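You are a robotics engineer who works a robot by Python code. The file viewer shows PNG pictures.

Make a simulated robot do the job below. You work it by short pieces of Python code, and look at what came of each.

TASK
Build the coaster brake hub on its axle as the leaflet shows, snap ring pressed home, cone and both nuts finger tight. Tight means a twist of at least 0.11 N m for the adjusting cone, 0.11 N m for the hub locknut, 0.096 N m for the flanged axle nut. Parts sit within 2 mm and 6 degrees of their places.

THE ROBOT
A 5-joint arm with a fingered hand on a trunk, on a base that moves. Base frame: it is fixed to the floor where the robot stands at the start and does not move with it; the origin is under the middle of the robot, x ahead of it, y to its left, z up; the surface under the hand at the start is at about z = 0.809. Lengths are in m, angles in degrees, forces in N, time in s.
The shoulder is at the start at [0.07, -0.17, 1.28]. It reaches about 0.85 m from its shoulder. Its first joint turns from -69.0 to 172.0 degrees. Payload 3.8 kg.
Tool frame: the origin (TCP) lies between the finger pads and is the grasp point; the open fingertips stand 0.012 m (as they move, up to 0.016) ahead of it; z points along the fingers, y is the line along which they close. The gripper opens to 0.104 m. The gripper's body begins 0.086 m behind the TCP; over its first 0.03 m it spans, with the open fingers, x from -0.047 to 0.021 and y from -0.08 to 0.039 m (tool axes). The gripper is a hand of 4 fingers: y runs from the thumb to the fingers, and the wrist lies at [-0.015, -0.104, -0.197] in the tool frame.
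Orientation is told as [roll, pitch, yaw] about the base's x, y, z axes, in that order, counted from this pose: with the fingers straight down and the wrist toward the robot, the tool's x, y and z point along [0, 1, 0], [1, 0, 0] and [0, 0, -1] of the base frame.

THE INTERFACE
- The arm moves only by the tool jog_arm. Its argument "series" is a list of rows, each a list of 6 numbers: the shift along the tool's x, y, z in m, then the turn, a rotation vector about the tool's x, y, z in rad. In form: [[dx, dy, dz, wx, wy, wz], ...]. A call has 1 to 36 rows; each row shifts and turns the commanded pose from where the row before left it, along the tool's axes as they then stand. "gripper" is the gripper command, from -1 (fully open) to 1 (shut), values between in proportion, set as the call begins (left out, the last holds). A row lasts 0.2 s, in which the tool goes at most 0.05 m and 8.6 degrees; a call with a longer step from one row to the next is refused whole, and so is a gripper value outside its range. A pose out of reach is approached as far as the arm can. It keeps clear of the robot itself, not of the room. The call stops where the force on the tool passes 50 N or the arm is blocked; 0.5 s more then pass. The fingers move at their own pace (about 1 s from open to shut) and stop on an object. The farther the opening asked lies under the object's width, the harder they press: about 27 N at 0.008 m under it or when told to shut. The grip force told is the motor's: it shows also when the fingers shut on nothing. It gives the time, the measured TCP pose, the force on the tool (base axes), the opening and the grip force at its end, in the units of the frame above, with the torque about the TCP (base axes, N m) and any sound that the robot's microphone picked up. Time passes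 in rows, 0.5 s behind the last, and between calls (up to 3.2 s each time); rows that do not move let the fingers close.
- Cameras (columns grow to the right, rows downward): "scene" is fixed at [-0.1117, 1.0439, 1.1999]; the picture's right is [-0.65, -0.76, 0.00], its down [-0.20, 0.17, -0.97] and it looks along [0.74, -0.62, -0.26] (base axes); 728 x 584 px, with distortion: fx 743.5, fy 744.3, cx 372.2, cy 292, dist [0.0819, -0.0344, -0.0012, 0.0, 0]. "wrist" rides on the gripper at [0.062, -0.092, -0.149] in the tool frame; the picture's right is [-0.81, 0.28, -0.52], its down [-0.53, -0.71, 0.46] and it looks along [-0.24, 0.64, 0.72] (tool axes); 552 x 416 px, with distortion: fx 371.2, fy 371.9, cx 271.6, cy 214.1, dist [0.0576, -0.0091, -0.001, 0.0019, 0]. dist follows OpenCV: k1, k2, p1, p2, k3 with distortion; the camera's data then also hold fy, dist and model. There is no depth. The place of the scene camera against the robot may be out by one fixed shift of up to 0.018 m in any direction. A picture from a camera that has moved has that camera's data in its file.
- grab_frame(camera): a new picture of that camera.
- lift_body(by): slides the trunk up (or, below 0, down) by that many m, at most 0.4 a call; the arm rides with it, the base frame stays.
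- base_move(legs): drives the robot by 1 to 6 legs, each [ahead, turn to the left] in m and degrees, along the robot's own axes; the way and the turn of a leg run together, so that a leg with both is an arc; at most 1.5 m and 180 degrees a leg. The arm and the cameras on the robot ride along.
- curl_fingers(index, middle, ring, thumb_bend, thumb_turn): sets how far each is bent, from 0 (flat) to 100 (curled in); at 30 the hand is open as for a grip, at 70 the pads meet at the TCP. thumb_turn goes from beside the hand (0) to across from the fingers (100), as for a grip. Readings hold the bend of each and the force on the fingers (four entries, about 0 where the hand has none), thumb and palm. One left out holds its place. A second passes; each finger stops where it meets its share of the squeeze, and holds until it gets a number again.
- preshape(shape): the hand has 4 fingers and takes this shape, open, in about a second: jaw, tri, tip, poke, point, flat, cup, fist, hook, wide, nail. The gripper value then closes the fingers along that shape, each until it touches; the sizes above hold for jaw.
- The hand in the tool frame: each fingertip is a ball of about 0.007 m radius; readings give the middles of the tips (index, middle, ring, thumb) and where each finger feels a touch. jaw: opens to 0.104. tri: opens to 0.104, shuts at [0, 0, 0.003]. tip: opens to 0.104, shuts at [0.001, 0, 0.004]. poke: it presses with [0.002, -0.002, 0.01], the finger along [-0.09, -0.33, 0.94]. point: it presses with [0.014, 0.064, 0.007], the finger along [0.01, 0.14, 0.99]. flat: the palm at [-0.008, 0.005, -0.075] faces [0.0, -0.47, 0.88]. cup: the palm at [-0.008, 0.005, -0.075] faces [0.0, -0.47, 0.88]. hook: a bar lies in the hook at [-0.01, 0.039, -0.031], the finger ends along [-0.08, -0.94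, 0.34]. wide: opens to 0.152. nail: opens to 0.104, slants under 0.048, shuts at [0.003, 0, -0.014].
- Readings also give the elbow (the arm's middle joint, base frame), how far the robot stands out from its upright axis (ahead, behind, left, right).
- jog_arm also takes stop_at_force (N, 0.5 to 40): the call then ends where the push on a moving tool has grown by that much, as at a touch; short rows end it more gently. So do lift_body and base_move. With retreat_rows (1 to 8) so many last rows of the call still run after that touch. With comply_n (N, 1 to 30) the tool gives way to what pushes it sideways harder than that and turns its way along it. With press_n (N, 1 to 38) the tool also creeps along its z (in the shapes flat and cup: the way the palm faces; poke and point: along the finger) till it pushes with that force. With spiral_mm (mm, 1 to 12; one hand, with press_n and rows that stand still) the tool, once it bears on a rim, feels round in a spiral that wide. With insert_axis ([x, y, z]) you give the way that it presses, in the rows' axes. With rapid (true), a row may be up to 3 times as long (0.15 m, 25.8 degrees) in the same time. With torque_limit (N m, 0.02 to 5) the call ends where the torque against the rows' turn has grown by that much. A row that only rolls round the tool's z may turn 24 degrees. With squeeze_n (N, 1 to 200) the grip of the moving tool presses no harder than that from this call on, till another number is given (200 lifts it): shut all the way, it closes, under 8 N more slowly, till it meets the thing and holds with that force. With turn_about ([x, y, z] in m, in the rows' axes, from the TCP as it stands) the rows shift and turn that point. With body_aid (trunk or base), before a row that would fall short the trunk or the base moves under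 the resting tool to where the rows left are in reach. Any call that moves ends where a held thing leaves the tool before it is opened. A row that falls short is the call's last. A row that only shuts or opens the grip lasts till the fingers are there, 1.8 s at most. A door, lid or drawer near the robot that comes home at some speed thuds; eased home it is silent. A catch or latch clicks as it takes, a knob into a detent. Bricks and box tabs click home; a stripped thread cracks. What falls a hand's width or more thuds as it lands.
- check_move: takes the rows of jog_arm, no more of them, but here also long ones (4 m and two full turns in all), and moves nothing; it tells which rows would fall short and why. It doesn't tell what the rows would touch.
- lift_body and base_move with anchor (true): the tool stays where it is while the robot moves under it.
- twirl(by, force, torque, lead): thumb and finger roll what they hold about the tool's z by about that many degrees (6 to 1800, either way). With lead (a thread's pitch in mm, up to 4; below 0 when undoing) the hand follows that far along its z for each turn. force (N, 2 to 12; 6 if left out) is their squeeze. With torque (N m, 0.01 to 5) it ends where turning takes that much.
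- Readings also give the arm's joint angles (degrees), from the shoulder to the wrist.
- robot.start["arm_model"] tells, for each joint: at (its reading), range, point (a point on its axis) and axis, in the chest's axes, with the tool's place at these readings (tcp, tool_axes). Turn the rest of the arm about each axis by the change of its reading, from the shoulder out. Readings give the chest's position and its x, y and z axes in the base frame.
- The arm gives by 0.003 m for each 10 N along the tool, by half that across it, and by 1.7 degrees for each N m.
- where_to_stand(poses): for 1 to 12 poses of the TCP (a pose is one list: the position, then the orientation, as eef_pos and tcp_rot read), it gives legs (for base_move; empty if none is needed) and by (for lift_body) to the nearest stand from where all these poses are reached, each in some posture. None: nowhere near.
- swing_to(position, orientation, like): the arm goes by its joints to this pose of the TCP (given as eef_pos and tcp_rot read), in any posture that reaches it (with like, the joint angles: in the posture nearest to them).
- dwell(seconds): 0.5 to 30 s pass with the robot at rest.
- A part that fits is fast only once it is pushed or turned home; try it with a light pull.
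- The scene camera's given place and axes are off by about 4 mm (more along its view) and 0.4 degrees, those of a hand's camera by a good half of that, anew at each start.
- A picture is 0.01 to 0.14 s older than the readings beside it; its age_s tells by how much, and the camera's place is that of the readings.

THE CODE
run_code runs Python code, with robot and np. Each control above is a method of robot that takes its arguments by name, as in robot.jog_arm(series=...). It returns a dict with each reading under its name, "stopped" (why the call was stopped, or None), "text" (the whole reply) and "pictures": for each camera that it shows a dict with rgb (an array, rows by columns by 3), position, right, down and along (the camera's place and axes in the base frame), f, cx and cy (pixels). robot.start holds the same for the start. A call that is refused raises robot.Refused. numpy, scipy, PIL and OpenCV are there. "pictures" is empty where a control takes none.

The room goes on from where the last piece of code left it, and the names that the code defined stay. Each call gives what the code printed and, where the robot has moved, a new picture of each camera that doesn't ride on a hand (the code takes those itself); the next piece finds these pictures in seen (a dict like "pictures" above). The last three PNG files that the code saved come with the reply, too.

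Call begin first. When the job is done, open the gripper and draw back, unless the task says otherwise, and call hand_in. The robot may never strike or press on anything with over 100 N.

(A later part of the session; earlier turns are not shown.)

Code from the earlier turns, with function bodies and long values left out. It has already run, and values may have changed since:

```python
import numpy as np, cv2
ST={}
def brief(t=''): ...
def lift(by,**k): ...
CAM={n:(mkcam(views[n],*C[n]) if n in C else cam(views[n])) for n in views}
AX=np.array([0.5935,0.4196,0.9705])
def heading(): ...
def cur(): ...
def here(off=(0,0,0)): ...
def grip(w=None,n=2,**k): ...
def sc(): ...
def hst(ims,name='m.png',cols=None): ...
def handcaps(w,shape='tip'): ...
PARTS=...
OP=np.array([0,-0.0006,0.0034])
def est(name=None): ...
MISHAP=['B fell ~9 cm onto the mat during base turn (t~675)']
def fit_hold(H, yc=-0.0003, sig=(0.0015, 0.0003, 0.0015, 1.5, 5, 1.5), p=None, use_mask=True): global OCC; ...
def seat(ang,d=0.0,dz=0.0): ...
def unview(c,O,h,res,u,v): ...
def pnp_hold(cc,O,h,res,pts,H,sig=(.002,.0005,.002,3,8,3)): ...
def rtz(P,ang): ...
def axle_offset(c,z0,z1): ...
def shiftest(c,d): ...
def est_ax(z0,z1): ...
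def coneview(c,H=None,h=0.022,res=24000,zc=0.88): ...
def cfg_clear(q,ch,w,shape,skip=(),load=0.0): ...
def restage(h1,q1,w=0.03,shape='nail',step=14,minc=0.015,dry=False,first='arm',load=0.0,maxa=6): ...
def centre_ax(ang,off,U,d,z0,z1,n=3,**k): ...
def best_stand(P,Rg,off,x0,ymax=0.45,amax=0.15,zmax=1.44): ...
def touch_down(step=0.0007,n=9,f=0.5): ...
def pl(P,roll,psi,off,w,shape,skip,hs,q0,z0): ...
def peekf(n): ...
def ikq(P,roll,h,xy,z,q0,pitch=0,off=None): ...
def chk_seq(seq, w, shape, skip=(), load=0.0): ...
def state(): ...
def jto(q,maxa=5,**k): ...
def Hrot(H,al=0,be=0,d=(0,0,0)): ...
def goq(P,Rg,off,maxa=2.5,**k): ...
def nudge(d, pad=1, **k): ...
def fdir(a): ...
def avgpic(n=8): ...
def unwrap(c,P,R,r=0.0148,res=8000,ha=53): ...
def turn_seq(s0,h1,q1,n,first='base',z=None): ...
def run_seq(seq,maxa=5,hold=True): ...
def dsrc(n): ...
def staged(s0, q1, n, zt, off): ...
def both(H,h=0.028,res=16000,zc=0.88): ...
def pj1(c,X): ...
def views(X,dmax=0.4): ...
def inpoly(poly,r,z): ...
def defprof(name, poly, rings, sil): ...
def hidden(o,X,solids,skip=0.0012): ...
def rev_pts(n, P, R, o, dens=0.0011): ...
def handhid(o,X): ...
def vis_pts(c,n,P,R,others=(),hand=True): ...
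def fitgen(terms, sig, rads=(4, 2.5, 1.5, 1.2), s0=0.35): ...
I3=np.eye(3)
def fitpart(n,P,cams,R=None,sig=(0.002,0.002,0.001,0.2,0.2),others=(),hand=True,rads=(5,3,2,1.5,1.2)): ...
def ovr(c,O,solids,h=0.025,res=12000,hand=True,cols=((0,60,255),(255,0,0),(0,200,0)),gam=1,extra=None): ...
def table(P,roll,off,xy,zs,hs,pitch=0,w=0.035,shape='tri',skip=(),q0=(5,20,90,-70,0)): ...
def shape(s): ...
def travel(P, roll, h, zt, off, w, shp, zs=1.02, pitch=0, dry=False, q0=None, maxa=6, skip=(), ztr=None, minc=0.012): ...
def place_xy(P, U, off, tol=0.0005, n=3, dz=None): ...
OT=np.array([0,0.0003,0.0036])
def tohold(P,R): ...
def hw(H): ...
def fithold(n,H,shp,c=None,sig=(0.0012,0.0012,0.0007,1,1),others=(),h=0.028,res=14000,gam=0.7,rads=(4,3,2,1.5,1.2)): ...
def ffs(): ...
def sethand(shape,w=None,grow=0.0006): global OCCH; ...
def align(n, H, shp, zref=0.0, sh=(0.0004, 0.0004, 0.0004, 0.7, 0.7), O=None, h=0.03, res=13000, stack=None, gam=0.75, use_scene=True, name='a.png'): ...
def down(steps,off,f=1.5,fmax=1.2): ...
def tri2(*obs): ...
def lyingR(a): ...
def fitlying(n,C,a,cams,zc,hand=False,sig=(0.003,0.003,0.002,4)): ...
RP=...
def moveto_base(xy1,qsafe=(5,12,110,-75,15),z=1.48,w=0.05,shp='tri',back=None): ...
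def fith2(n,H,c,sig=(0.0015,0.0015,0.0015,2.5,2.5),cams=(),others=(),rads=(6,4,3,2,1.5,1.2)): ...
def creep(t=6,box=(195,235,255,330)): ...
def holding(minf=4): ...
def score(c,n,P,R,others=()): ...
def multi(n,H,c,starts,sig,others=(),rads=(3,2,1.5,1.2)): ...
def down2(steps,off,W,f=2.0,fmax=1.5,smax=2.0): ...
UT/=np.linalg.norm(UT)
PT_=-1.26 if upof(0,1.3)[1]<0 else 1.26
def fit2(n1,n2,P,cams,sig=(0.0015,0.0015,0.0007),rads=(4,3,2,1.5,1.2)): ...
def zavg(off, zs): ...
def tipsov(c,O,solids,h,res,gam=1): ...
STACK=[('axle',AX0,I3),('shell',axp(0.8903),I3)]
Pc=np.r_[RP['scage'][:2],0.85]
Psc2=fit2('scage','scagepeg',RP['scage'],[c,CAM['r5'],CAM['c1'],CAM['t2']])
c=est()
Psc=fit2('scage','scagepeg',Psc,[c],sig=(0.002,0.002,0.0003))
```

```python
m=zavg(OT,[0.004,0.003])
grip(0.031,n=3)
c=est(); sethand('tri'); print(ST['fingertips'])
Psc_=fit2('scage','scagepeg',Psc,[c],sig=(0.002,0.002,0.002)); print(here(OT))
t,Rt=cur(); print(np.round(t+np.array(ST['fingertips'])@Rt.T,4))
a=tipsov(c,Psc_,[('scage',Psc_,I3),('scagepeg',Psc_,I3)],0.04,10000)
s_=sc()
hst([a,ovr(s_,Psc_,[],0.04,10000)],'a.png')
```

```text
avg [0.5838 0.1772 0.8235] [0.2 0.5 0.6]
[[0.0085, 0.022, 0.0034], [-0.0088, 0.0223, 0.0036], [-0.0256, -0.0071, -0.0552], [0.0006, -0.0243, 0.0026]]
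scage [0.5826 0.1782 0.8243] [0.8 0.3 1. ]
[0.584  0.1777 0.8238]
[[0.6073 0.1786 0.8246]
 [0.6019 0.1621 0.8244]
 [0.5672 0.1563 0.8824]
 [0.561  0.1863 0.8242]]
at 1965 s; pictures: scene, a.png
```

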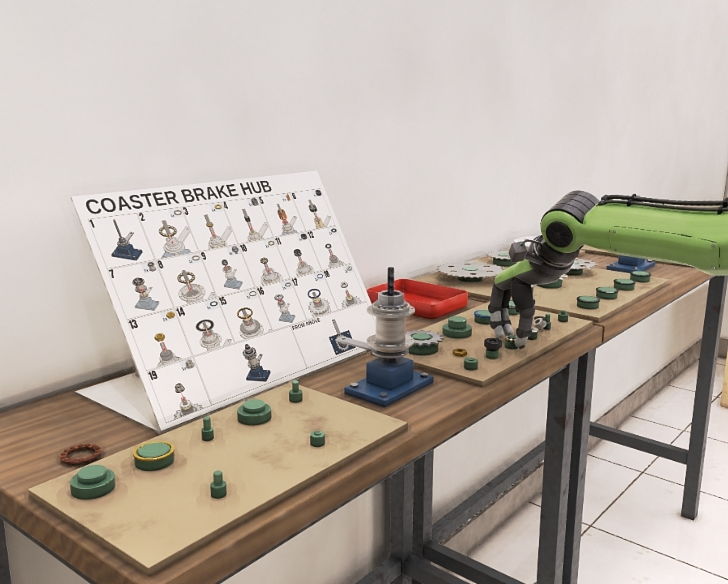

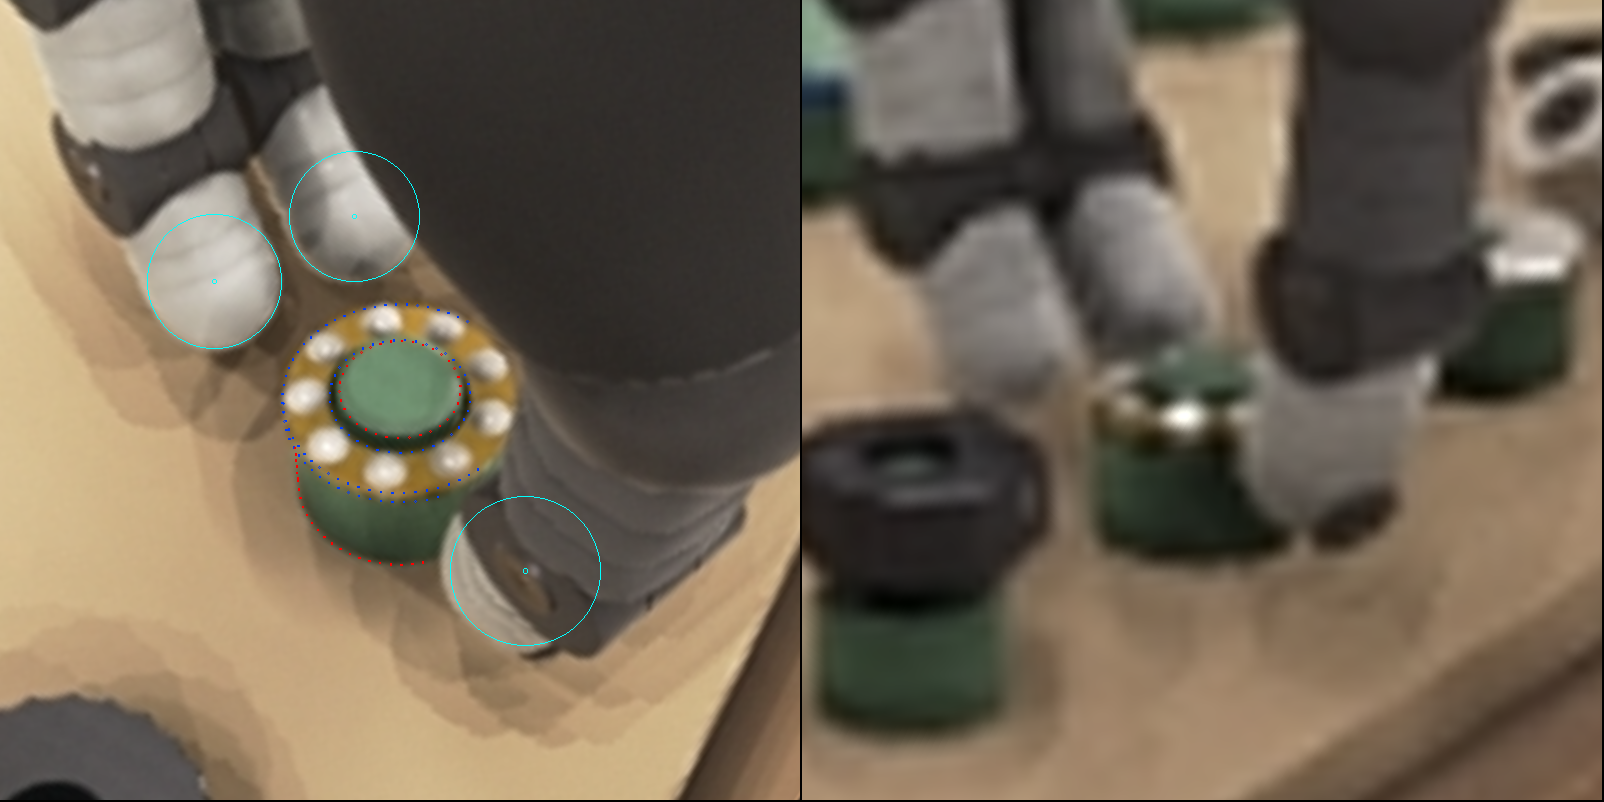

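```python
grip(None,n=8,squeeze_n=3); brief(); print(ST['stopped'],ST['finger forces'],ST['fingertips'])
c=est(); sethand('tri')
P_,R_=fitpart('scage',Psc_,[c],others=[('scagepeg',Psc_,I3)],sig=(0.002,0.002,0.002,3,3))
t,Rt=cur(); print(np.round(t+np.array(ST['fingertips'])@Rt.T,4))
a=tipsov(c,Psc_,[('scage',P_,R_)],0.04,10000)
s_=sc()
hst([a,ovr(s_,Psc_,[],0.04,10000)],'a.png')
```

```text
t 1966.7 p [0.5835, 0.1777, 0.827] rpy [0.1, -1.4, -19.1] F [-0.3, 0.3, 0.0] T [-0.01, 0.03, -0.01] op 0.0144 g 3.2 q [6.9, 20.1, 83.1, -56.8, 33.4] base [0.0047, 0.4262, 10.7] cz 1.3609
None [1.6, 2.0, 0.0, 0.1, 3.8, 0.0] [[0.0093, 0.0137, 0.0043], [-0.0092, 0.0158, 0.0047], [-0.0256, -0.0073, -0.0594], [-0.0006, -0.0177, 0.0031]]
scage [0.5829 0.1777 0.8238] d [ 0.3 -0.5 -0.5] sd [0.76 0.79 1.42] tilt [-0.5  0.5]
[[0.5996 0.1821 0.8235]
 [0.5956 0.1639 0.8232]
 [0.5669 0.1563 0.8866]
 [0.5667 0.183  0.824 ]]
at 1967 s; pictures: scene, a.png
```

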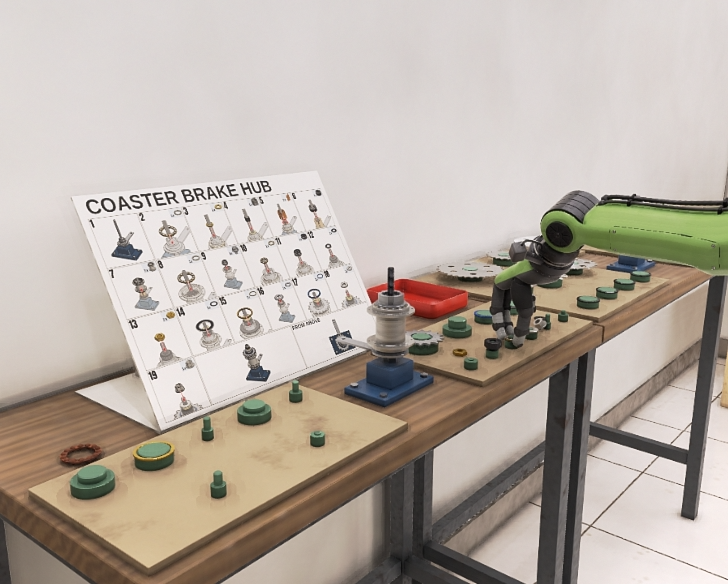

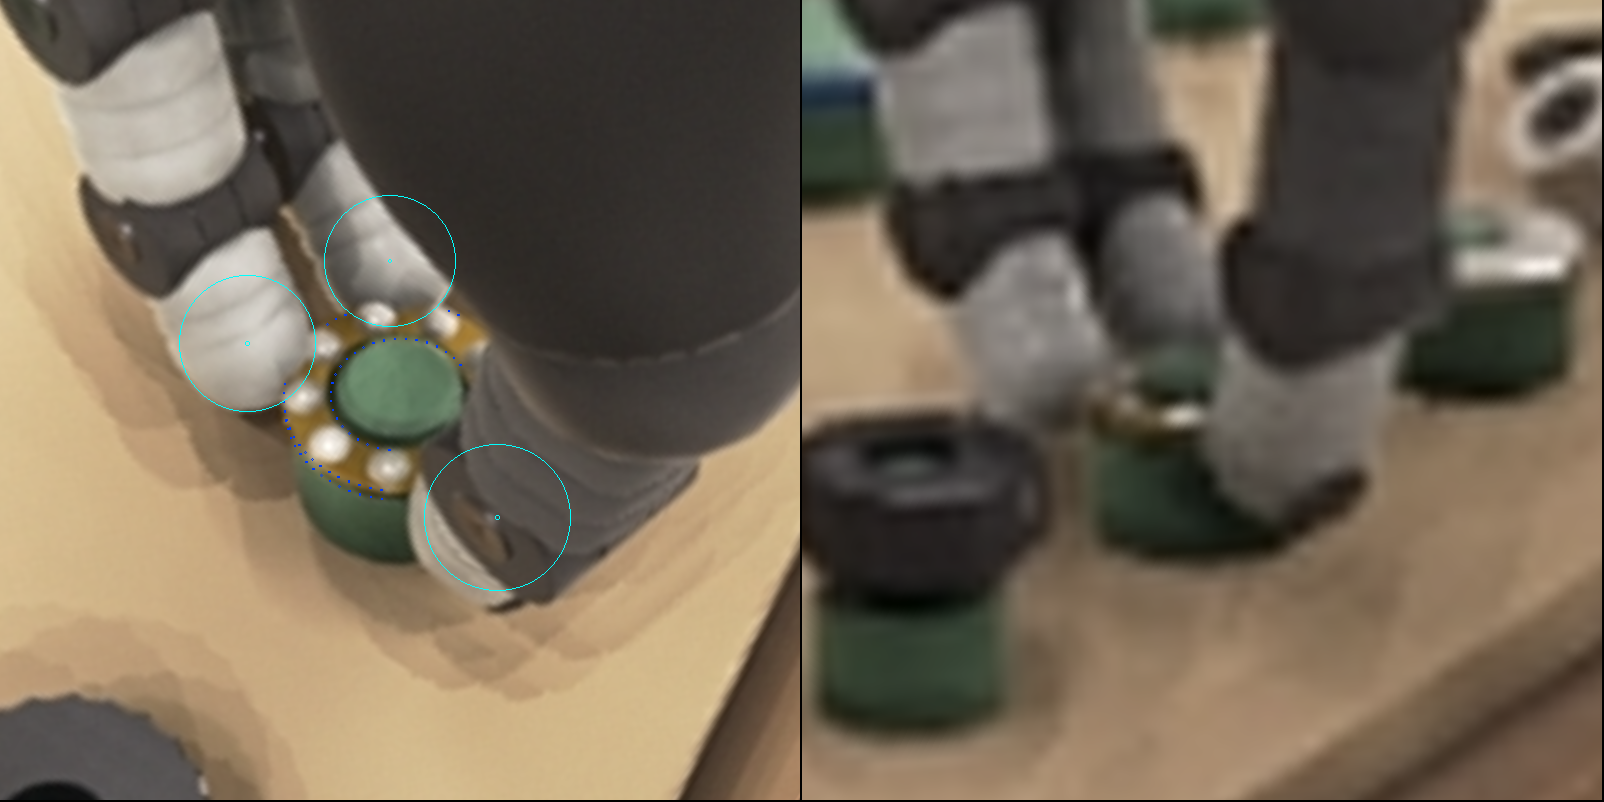

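```python
HS=tohold(P_,R_)
for d in (0.003,0.004):
    lift(d,stop_at_force=3); brief(); print(ST['stopped'],ST['finger forces'])
lift(0.02,stop_at_force=3); brief(); print(ST['stopped'],ST['finger forces'])
c=est(); sethand('tri')
HS=fith2('scage',HS,c,(0.001,0.001,0.001,4,4))
P_,R_=hw(HS)
a=tipsov(c,P_,[('scage',P_,R_)],0.04,10000)
s_=sc()
hst([a,ovr(s_,P_,[],0.04,10000)],'a.png')
```

```text
t 1967.5 p [0.5834, 0.177, 0.8301] rpy [0.0, -1.4, -19.2] F [-0.6, 0.9, 0.4] T [-0.01, 0.02, 0.02] op 0.0139 g 2.7 q [6.8, 20.2, 83.6, -57.3, 33.4] base [0.0047, 0.4262, 10.7] cz 1.3609
None [2.2, 1.8, 0.0, 0.1, 3.7, 0.0]
 t 1968.4 p [0.5835, 0.1778, 0.8333] rpy [0.0, -1.4, -19.2] F [1.5, 0.0, 0.3] T [-0.02, -0.01, 0.01] op 0.0156 g 3.4 q [6.9, 20.2, 83.5, -57.2, 33.5] base [0.0047, 0.4262, 10.7] cz 1.3657
None [2.2, 2.0, 0.0, 0.1, 3.8, 0.0]
 t 1970.3 p [0.5835, 0.1772, 0.8545] rpy [0.1, -1.4, -19.1] F [-0.3, 0.3, 0.7] T [-0.01, -0.02, 0.0] op 0.0156 g 3.1 q [6.7, 20.2, 83.6, -57.1, 33.5] base [0.0047, 0.4262, 10.7] cz 1.3861
None [2.0, 2.1, 0.0, 0.1, 3.7, 0.1]
hold [-0.4 -0.6  3.5] axis [ 0.067  0.03  -0.997] sd [0.29 0.53 0.77] [1.66 2.3 ]
at 1970 s; pictures: scene, a.png
```

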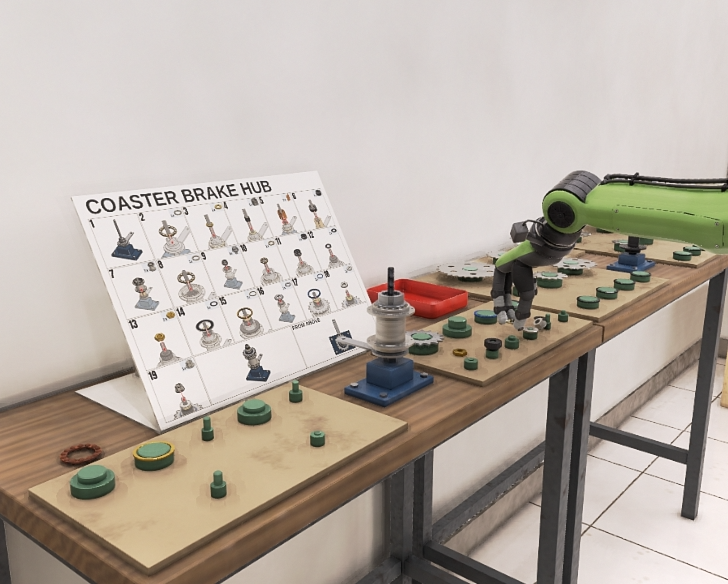

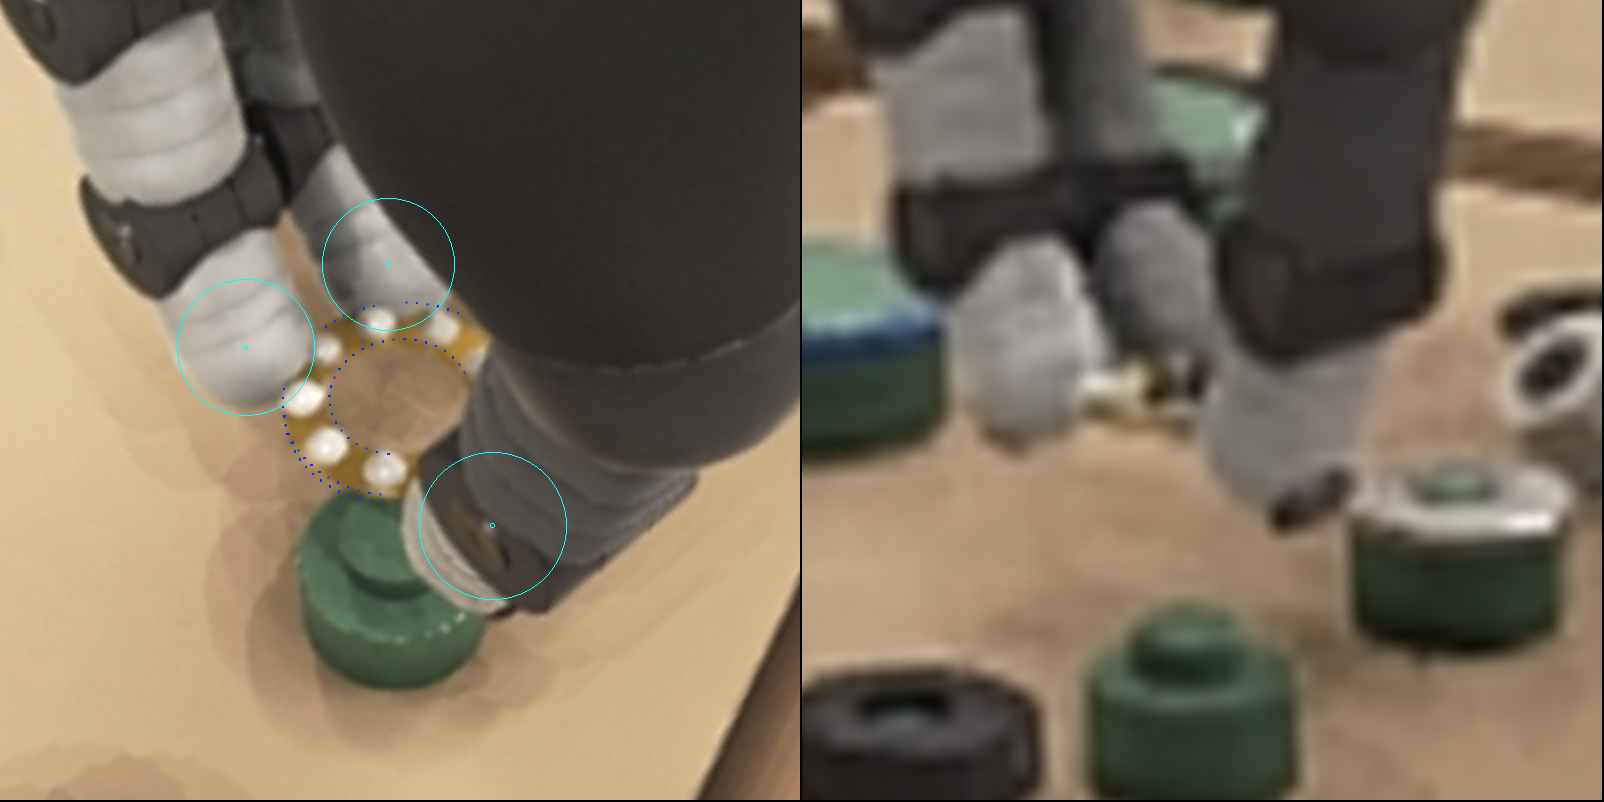

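```python
PARTS['scage']=(0.5837,0.1771,0.011,0.826)
OS_=HS[0].copy()
Pa=np.r_[AX[:2],0.987]
travel(Pa,0,heading(),1.45,OS_,0.016,'tri',zs=1.0,pitch=PT_)
c=place_xy(Pa,UT,OS_); print(c['n'],here(OS_))
e=align('scage',HS,'tri',0,h=0.04,res=9000)
print(ST['finger forces'])
```

```text
travel (0.0197, (19.7, 'index0', 'axle'), (0.126, 'wrist-axle'), [0.593, 0.403, 1.0]) 0.989 psi 17.3 q [16.0, -4.0, 91.0, -69.0, -7.0] end (0.0115, (11.5, 'thumb0', 'axle'), (0.114, 'wrist-axle'))
 t 1977.7 p [0.5921, 0.4181, 0.9902] rpy [0.1, -1.3, 17.0] F [0.4, 0.0, -0.5] T [0.05, -0.01, 0.01] op 0.0132 g 3.5 q [15.5, -4.4, 91.2, -68.7, -6.5] base [0.0047, 0.4262, 10.7] cz 1.4509
62 [0.5931 0.4196 0.9862]
n 62 off [ 0.22 -0.15] z 0.9856 dhold [ 0.4 -0.1 -0.1] cam [ 0.3 -0.1 -0.5] axis [-0.6  4. ]
[2.0, 2.0, 0.0, 0.1, 3.6, 0.0]
at 1979 s; pictures: scene, a.png
```

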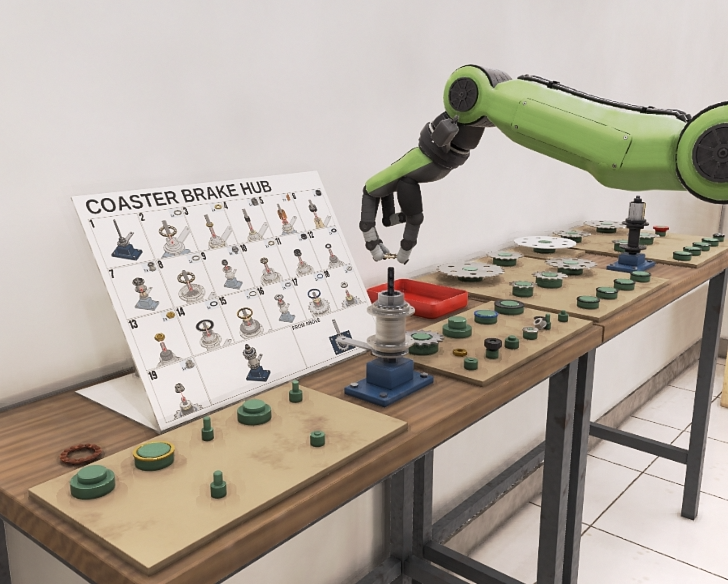

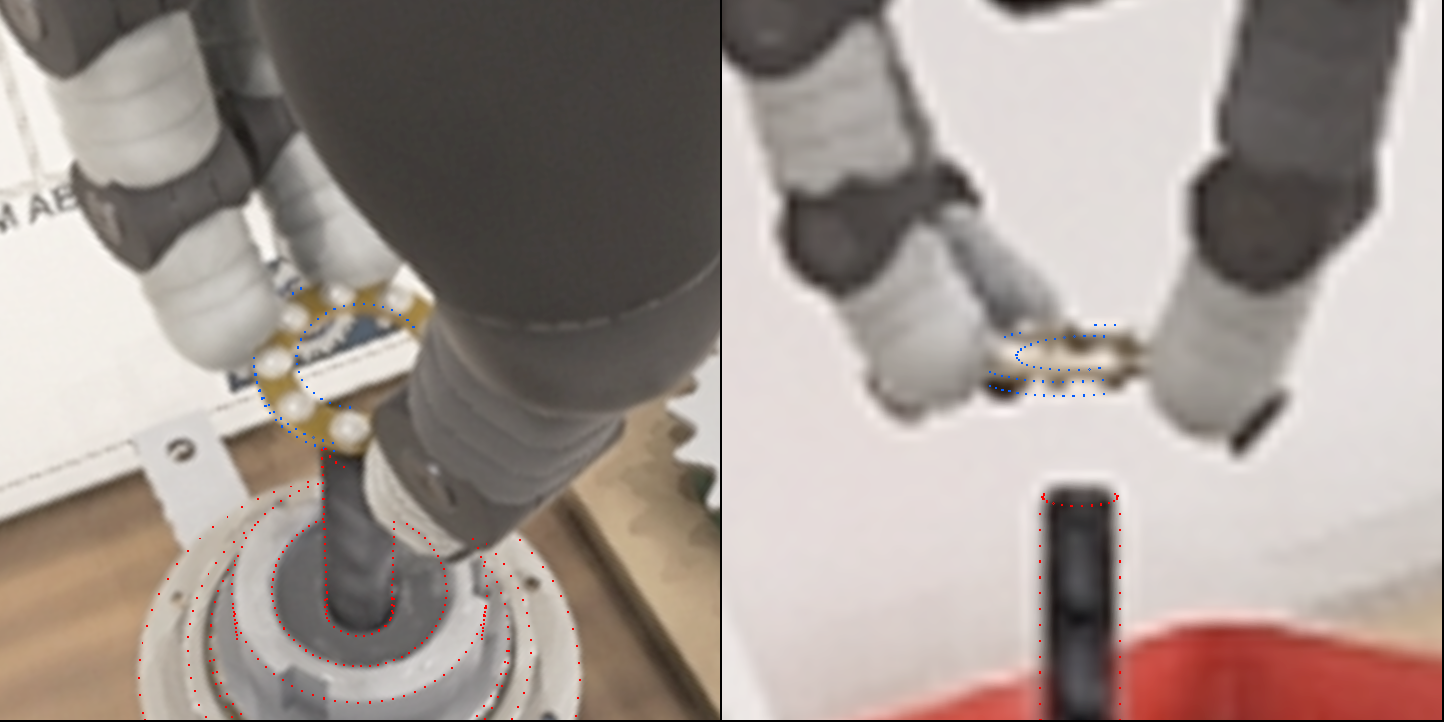

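```python
W0=np.zeros(3)
down2([0.009,0.004,0.004,0.006,0.008,0.005],OS_,W0,f=2.0,fmax=1.5)
e=align('scage',HS,'tri',0,h=0.04,res=9000)
print(ST['finger forces'])
```

```text
[0.5933 0.4208 0.9766] [-0.01 -0.16  0.2 ] [1.9, 1.9, 0.0, 0.0, 3.5, 0.0] 
[0.5922 0.4206 0.9733] [0.11 0.07 0.07] [1.8, 2.0, 0.0, 0.0, 3.7, 0.0] 
[0.592  0.42   0.9705] [0.07 0.04 0.02] [1.8, 2.0, 0.1, 0.0, 3.6, 0.0] 
[0.5918 0.4202 0.9629] [-0.08  0.11 -0.27] [1.9, 2.0, 0.0, 0.0, 3.6, 0.0] 
[0.5933 0.4203 0.955 ] [0.08 0.16 0.01] [1.9, 2.0, 0.0, 0.0, 3.6, 0.1] 
[0.5936 0.4204 0.9501] [ 0.07 -0.56 -0.18] [1.9, 1.9, 0.1, 0.0, 3.6, 0.1] 
n 47 off [-0.68  0.09] z 0.951 dhold [-0.4  0.1  0.2] cam [ 0.2 -0.   0.2] axis [-0.8  3.8]
[1.9, 1.9, 0.1, 0.0, 3.6, 0.1]
at 1988 s; pictures: scene, a.png
```

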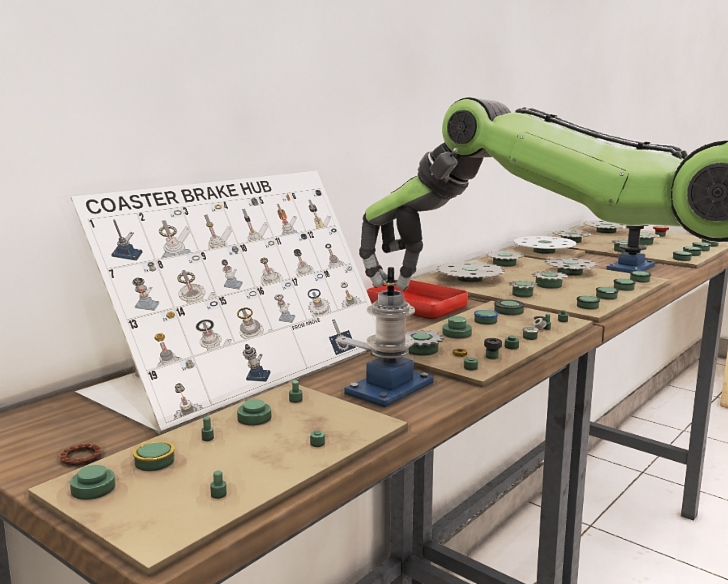

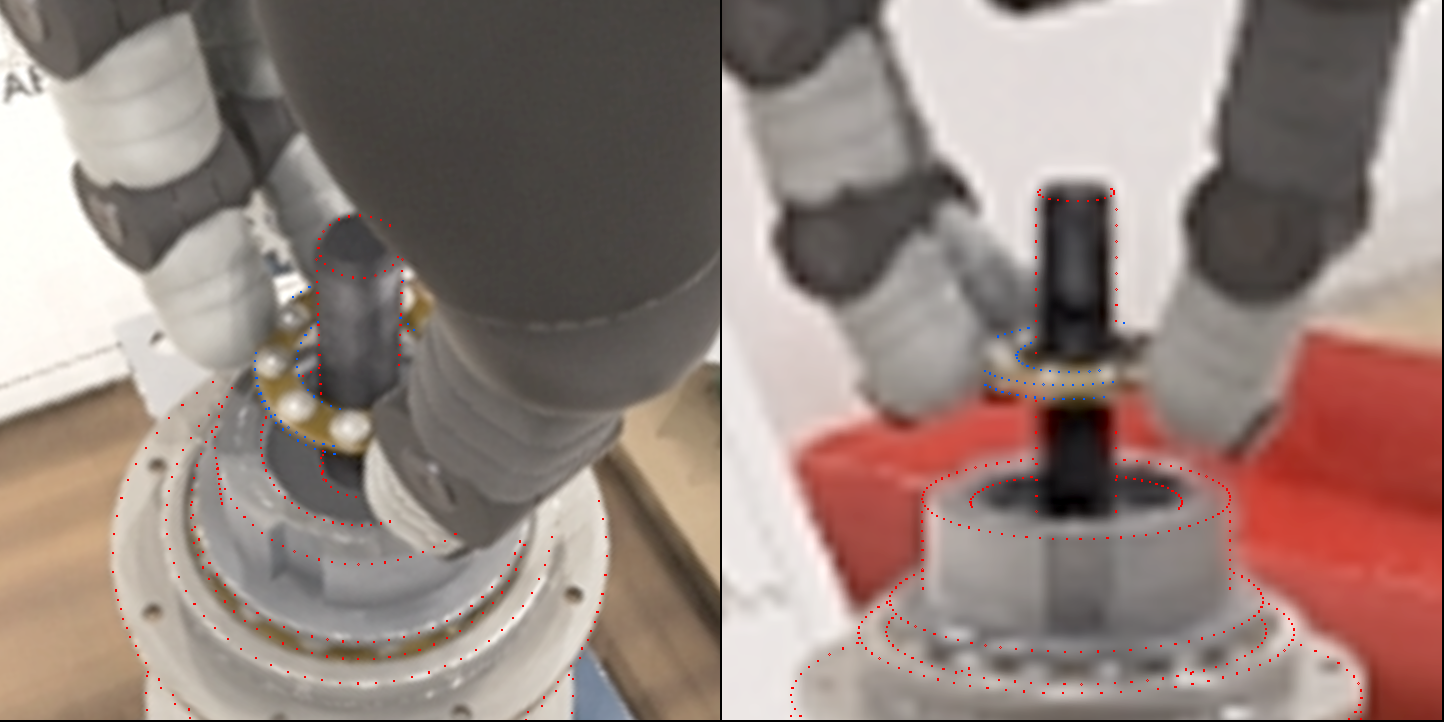

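```python
down2([0.004,0.002,0.0012],OS_,W0,f=2.0,fmax=1.0)
es=[align('scage',HS,'tri',0,h=0.03,res=12000) for i in range(2)]
print(ST['finger forces']); dsrc('nudge')
```

```text
[0.5934 0.4197 0.947 ] [ 0.17  0.   -0.21] [1.9, 2.0, 0.1, 0.0, 3.6, 0.0] 
[0.5927 0.4205 0.9436] [ 0.08 -0.02 -0.15] [2.0, 2.0, 0.1, 0.0, 3.6, 0.0] 
[0.5924 0.42   0.9439] [ 0.41 -0.01 -0.2 ] [1.9, 2.0, 0.1, 0.0, 3.6, 0.0] 
n 43 off [-0.56  0.01] z 0.944 dhold [-0.3  0.2  0.2] cam [ 0.3 -0.1  0.3] axis [-0.7  3.7]
n 43 off [-0.58  0.01] z 0.944 dhold [-0.3  0.2  0.2] cam [ 0.3 -0.1  0.3] axis [-0.7  3.7]
[1.9, 2.0, 0.1, 0.0, 3.6, 0.0]
nudge : cur () 1 [] =>R_; list R_ T np array d float () @ () (0, 0, 0) + 0 6 * pad * + =>rows; jog rows k () ret
at 1992 s; pictures: scene, a.png
```

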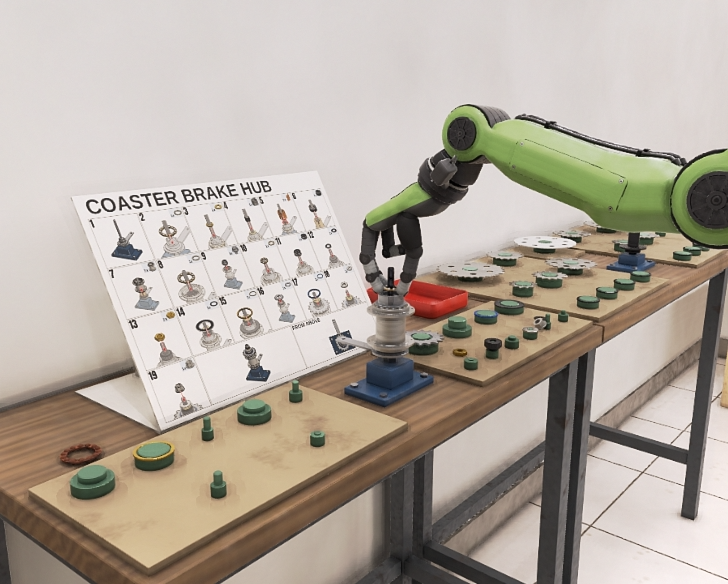

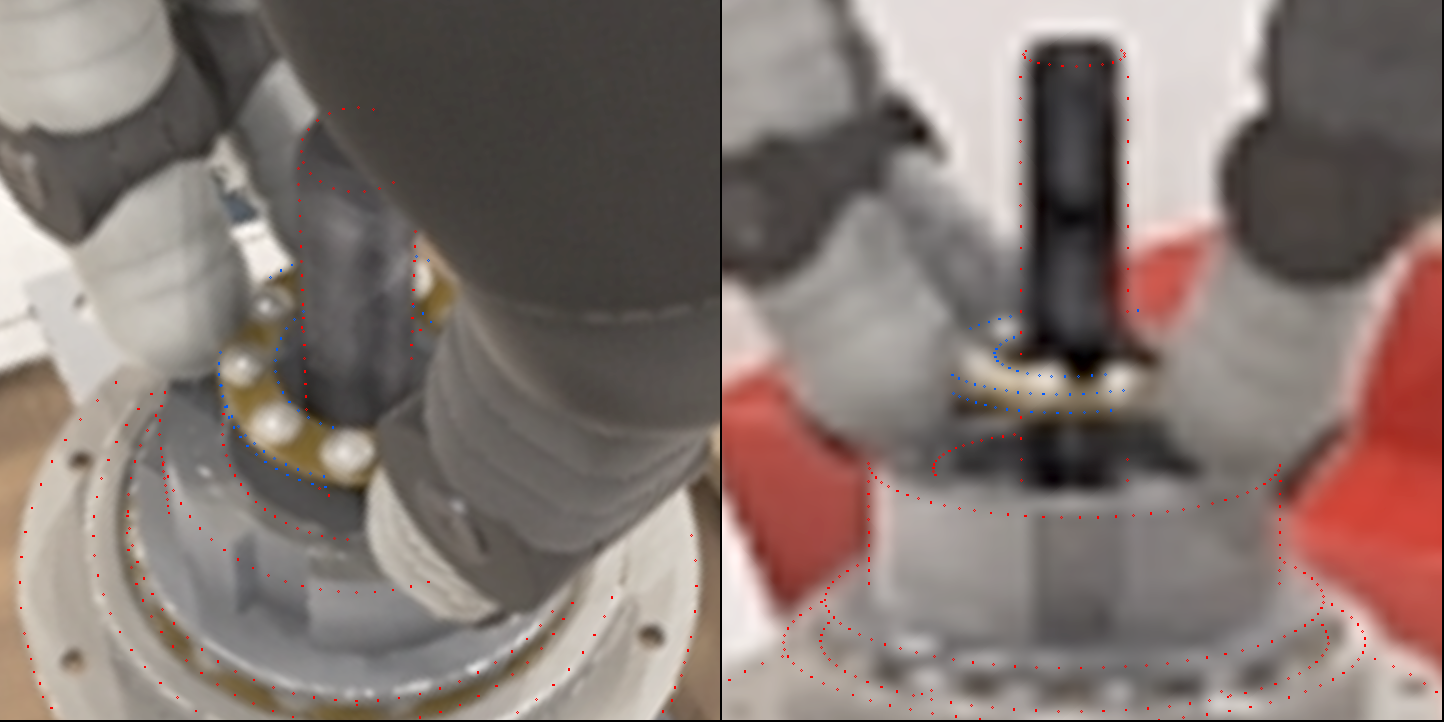

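```python
down2([0.0008,0.0006],OS_,W0,f=2.0,fmax=0.8)
grip(None,n=4,squeeze_n=1.2); print(ST['finger forces'])
grip(0.024,n=4); brief()
grip(0.04,n=3)
lift(0.012,stop_at_force=3)
c=est('sc_a'); s_=sc()
O=np.r_[AX[:2],0.935]
hst([ovr(c,O,[],0.03,12000),ovr(s_,O,[],0.03,12000)],'a.png')
```

```text
[0.5925 0.4198 0.9437] [0.43 0.08 0.86] [1.8, 3.4, 0.1, 0.0, 3.8, 0.0] 
[1.1, 3.6, 0.0, 0.0, 2.8, 0.0]
 t 1996.1 p [0.5928, 0.4203, 0.9469] rpy [-0.1, -1.2, 17.6] F [-0.6, 0.3, 0.3] T [0.01, 0.04, 0.0] op 0.0229 g 0.1 q [15.8, -4.5, 90.1, -67.9, -7.3] base [0.0047, 0.4262, 10.7] cz 1.4087
at 1999 s; pictures: scene, a.png
```

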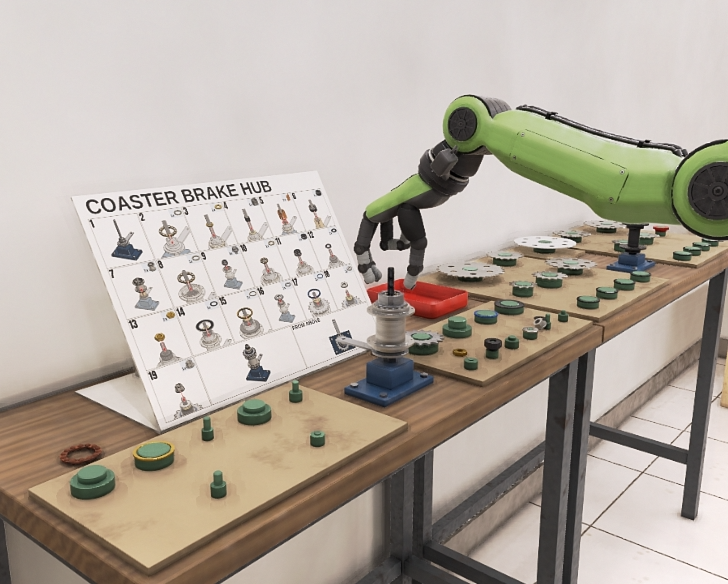

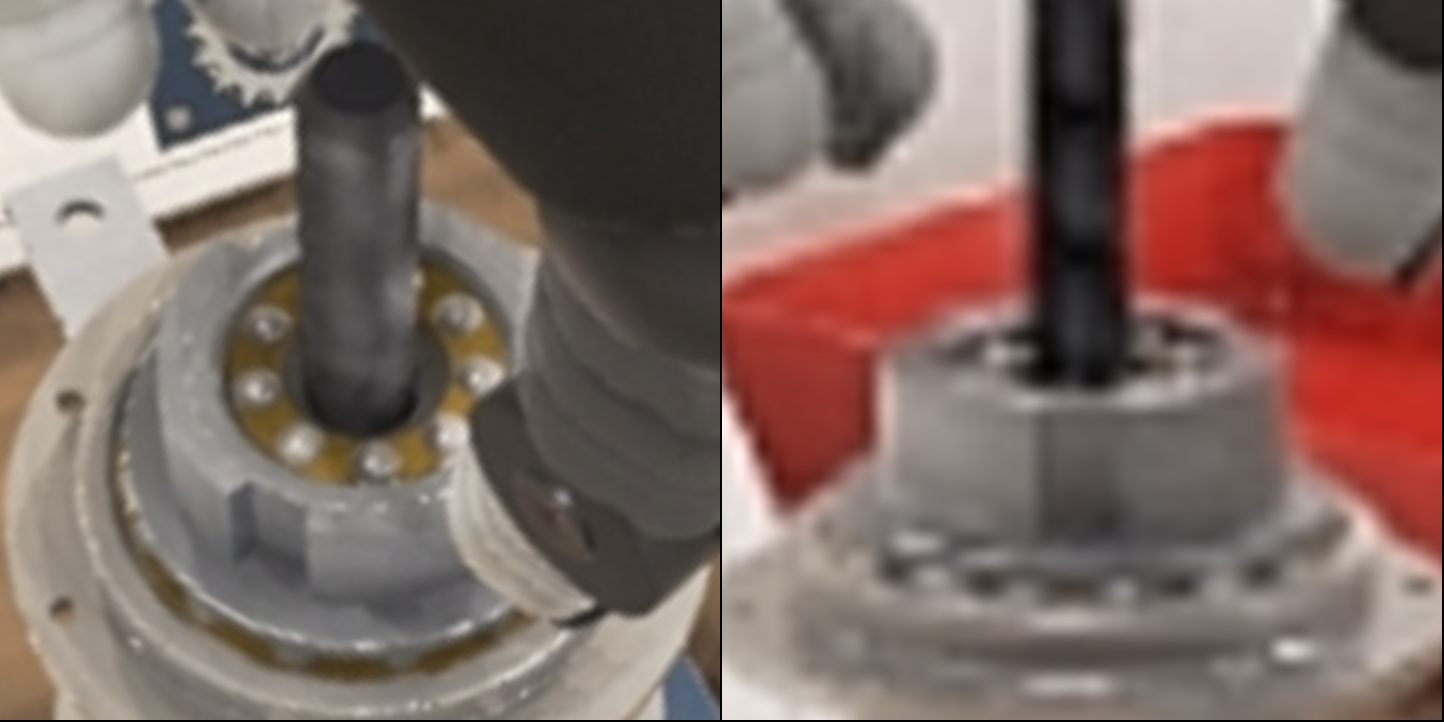

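```python
sethand('tri')
P,R=fitpart('scage',np.r_[AX[:2],0.9325],[c],others=STACK,sig=(0.0006,0.0006,0.002,3,3))
P,R=fitpart('driver',np.r_[AX[:2],0.935],[c],others=STACK[:2],sig=(0.0006,0.0006,0.002,1,1))
MISHAP.append('small cage dropped last ~1 cm into its cup (seated)') if 'MISHAP' in globals() else None
lift(0.05,stop_at_force=3)
shape('tip'); grip(0.03,n=4); brief(); print(ST['fingertips'],ST['bend'])
for r in handcaps(0.03,'tip'): print(r)
c=est(); s_=sc()
O=here([0,0,-0.02])
hst([ovr(c,O,[],0.06,6000),ovr(s_,O,[],0.06,6000)],'a.png')
print(ST['text'])
```

```text
scage [0.5935 0.4197 0.9338] d [-0.   0.1  1.3] sd [0.5  0.13 0.75] tilt [-0.7 -2.6]
driver [0.5931 0.4198 0.9357] d [-0.4  0.2  0.7] sd [0.33 0.09 0.57] tilt [-0.6 -0.4]
 t 2005.5 p [0.5928, 0.4206, 1.0074] rpy [-0.1, -1.2, 17.7] F [-0.3, -0.1, -0.9] T [0.03, 0.01, -0.03] op 0.0297 g 0.0 q [15.8, -4.6, 90.7, -68.5, -7.3] base [0.0047, 0.4262, 10.7] cz 1.4685
[[-0.0004, 0.022, 0.004], [-0.0085, -0.005, -0.0478], [-0.0248, -0.0067, -0.0555], [0.0005, -0.0234, 0.0033]] [58.0, 93.0, 95.0, 59.0, 100.0]
('index0', (0.0, 0.022, 0.004), (0.002, 0.030399999999999996, -0.01), 0.0072)
('thumb0', (0, -0.022, 0.003), (0, -0.03196, -0.017), 0.008)
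('index1', (0.002, 0.030399999999999996, -0.01), (0.005, 0.0378, -0.033), 0.008)
('thumb1', (0, -0.03196, -0.017), (0.002, -0.0365, -0.052), 0.01)
('index2', (0.005, 0.0378, -0.033), (0.012, 0.037, -0.078), 0.009)
('thumb2', (0.002, -0.0365, -0.052), (0.004, -0.025, -0.09), 0.019)
('middle0', (-0.009, -0.004, -0.05), (-0.009, 0.002, -0.033), 0.008)
('middle1', (-0.009, 0.002, -0.033), (-0.009, 0.03, -0.032), 0.008)
('middle2', (-0.009, 0.03, -0.032), (-0.009, 0.037, -0.078), 0.009)
('ring0', (-0.026, -0.004, -0.05), (-0.026, 0.002, -0.033), 0.008)
('ring1', (-0.026, 0.002, -0.033), (-0.026, 0.03, -0.032), 0.008)
('ring2', (-0.026, 0.03, -0.032), (-0.026, 0.037, -0.078), 0.009)
('palm', (-0.033, 0.035, -0.082), (-0.0231, -0.035, -0.118), 0.016)
('palm', (-0.012, 0.035, -0.082), (-0.0084, -0.035, -0.118), 0.016)
('palm', (0.009, 0.035, -0.082), (0.006299999999999999, -0.035, -0.118), 0.016)
time: 2005.5
eef_pos: [0.5928, 0.4206, 1.0074]
tcp_rot: [-0.1, -1.2, 17.7]
ft_force: [-0.3, -0.1, -0.9]
mean force: [-0.07, -0.12, 0.0]
ft_torque: [0.03, 0.01, -0.03]
opening: 0.0297
grip_force: 0.0
shape: tip
bend: [58.0, 93.0, 95.0, 59.0, 100.0]
finger forces: [0.0, 0.1, 0.1, 0.0, 0.1, 0.0]
fingertips: [[-0.0004, 0.022, 0.004], [-0.0085, -0.005, -0.0478], [-0.0248, -0.0067, -0.0555], [0.0005, -0.0234, 0.0033]]
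joint angles: [15.8, -4.6, 0.0, 90.7, 0.0, -68.5, -7.3]
elbow: [0.22, 0.321, 1.1531]
joints allow a turn about the tool's z of: [0.0, 0.0]
trunk travel left (down, up): [-0.921, 0.019]
robot x, y, heading: [0.0047, 0.4262, 10.7]
stands out: [0.622, 0.272, 0.309, 0.309]
chest position: [0.0053, 0.4248, 1.4685]
chest axes: [[0.9827, 0.1853, 0.0], [-0.1853, 0.9827, 0.0001], [0.0001, -0.0001, 1.0]]
stops so far: 1
at 2006 s; pictures: scene, a.png
```

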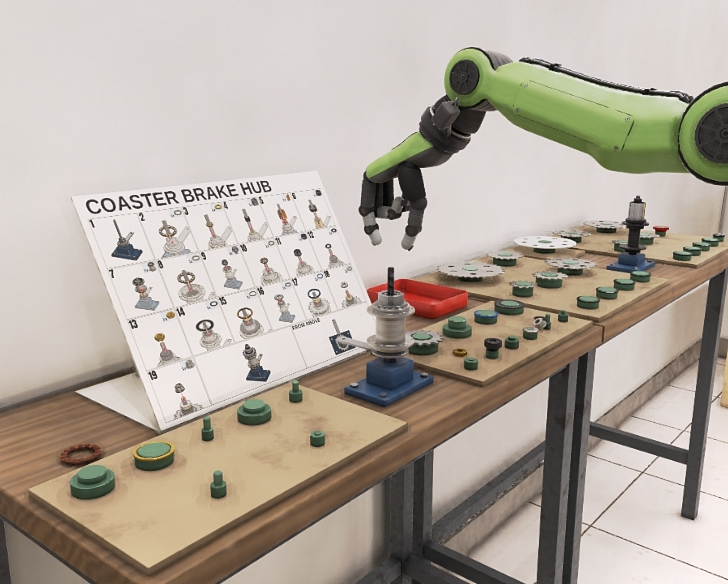

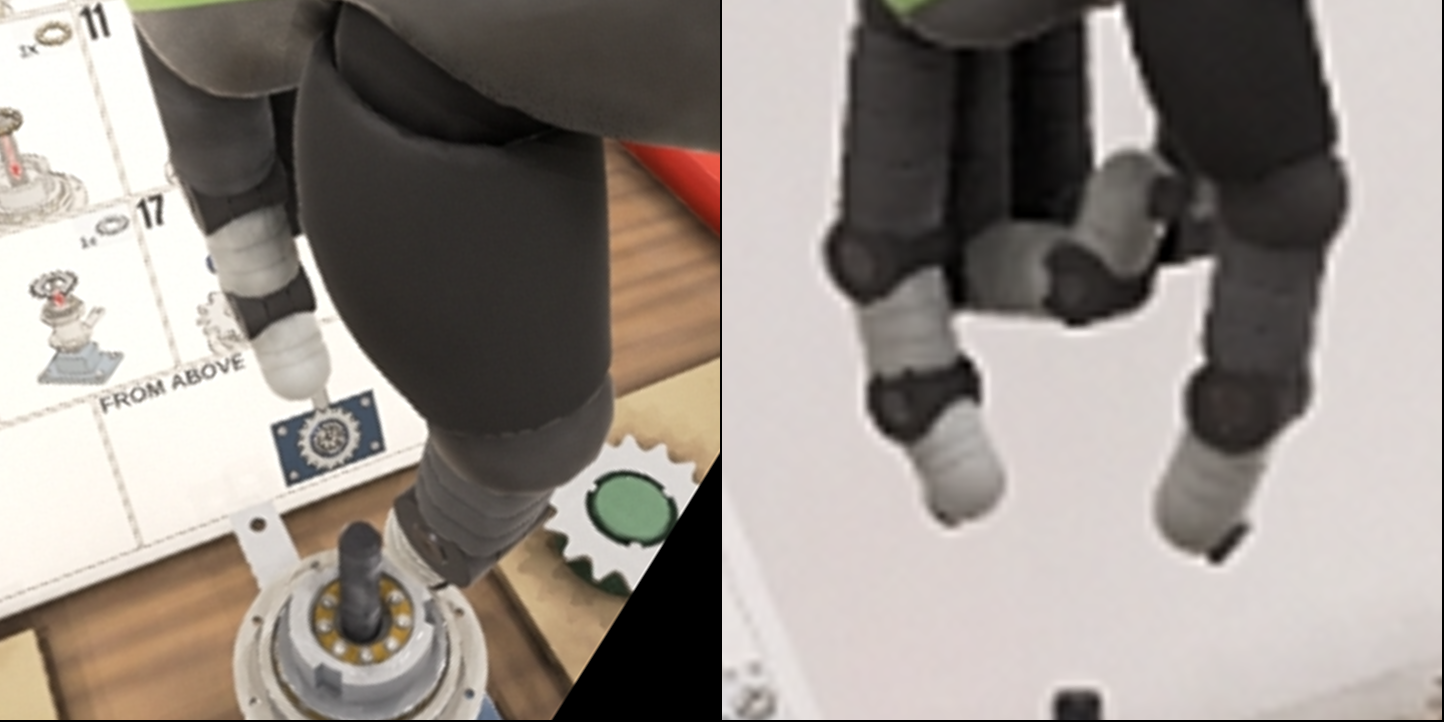

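```python
defprof('acone',[[4.8,-11.3],[7,-11.3],[10,-7],[12.7,-7],[12.7,0],[4.8,0]],[[12.6,0],[4.8,0],[12.6,-7]],[[12.6,-1,12.6,-6]])
defprof('aconepeg',[[0,-24.3],[9,-24.3],[9,-11.4],[3.3,-11.4],[3.3,-1],[0,-1]],[[9,-24.3]],[[9,-23.5,9,-13]])
STACK.append(('scage',np.r_[AX[:2],0.933],I3))
grip(0.04,n=3)
Pc=np.r_[RP['acone'][:2],0.858]
travel(Pc,0,heading(),1.385,OP,0.04,'tip',zs=1.0,pitch=PT_)
c=place_xy(Pc,UT,OP); print(c['n'],here(OP)); CAM['ac1']=c
sethand('tip')
Pk=fit2('acone','aconepeg',RP['acone'],[c])
Pk2=fit2('acone','aconepeg',RP['acone'],[c,CAM['r5'],CAM['c1'],CAM['t2']])
s_=sc()
hst([tipsov(c,Pk,[('acone',Pk,I3),('aconepeg',Pk,I3)],0.035,10000),ovr(s_,Pk,[('acone',Pk,I3),('aconepeg',Pk,I3)],0.035,10000,gam=0.6)],'a.png')
```

```text
travel (0.0392, (39.2, 'index0', 'axle'), (0.141, 'wrist-axle'), [0.592, 0.403, 1.015]) 0.956 psi -10.5 q [5.0, 15.0, 89.0, -59.0, 25.0] end (0.0185, (18.5, 'thumb0', 'acone'), (0.11, 'wrist-table'))
 t 2013.5 p [0.5717, 0.2338, 0.8611] rpy [-0.2, -1.1, -10.6] F [-0.5, -0.1, -0.6] T [-0.02, -0.02, -0.01] op 0.0377 g 0.0 q [5.5, 15.0, 88.7, -58.9, 24.6] base [0.0047, 0.4262, 10.7] cz 1.3874
0 [0.5713 0.2359 0.857 ]
acone [0.5715 0.237  0.8356] [-0.   1.7  1.4]
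acone [0.5716 0.2369 0.8354] [0.1 1.6 1.2]
at 2015 s; pictures: scene, a.png
```

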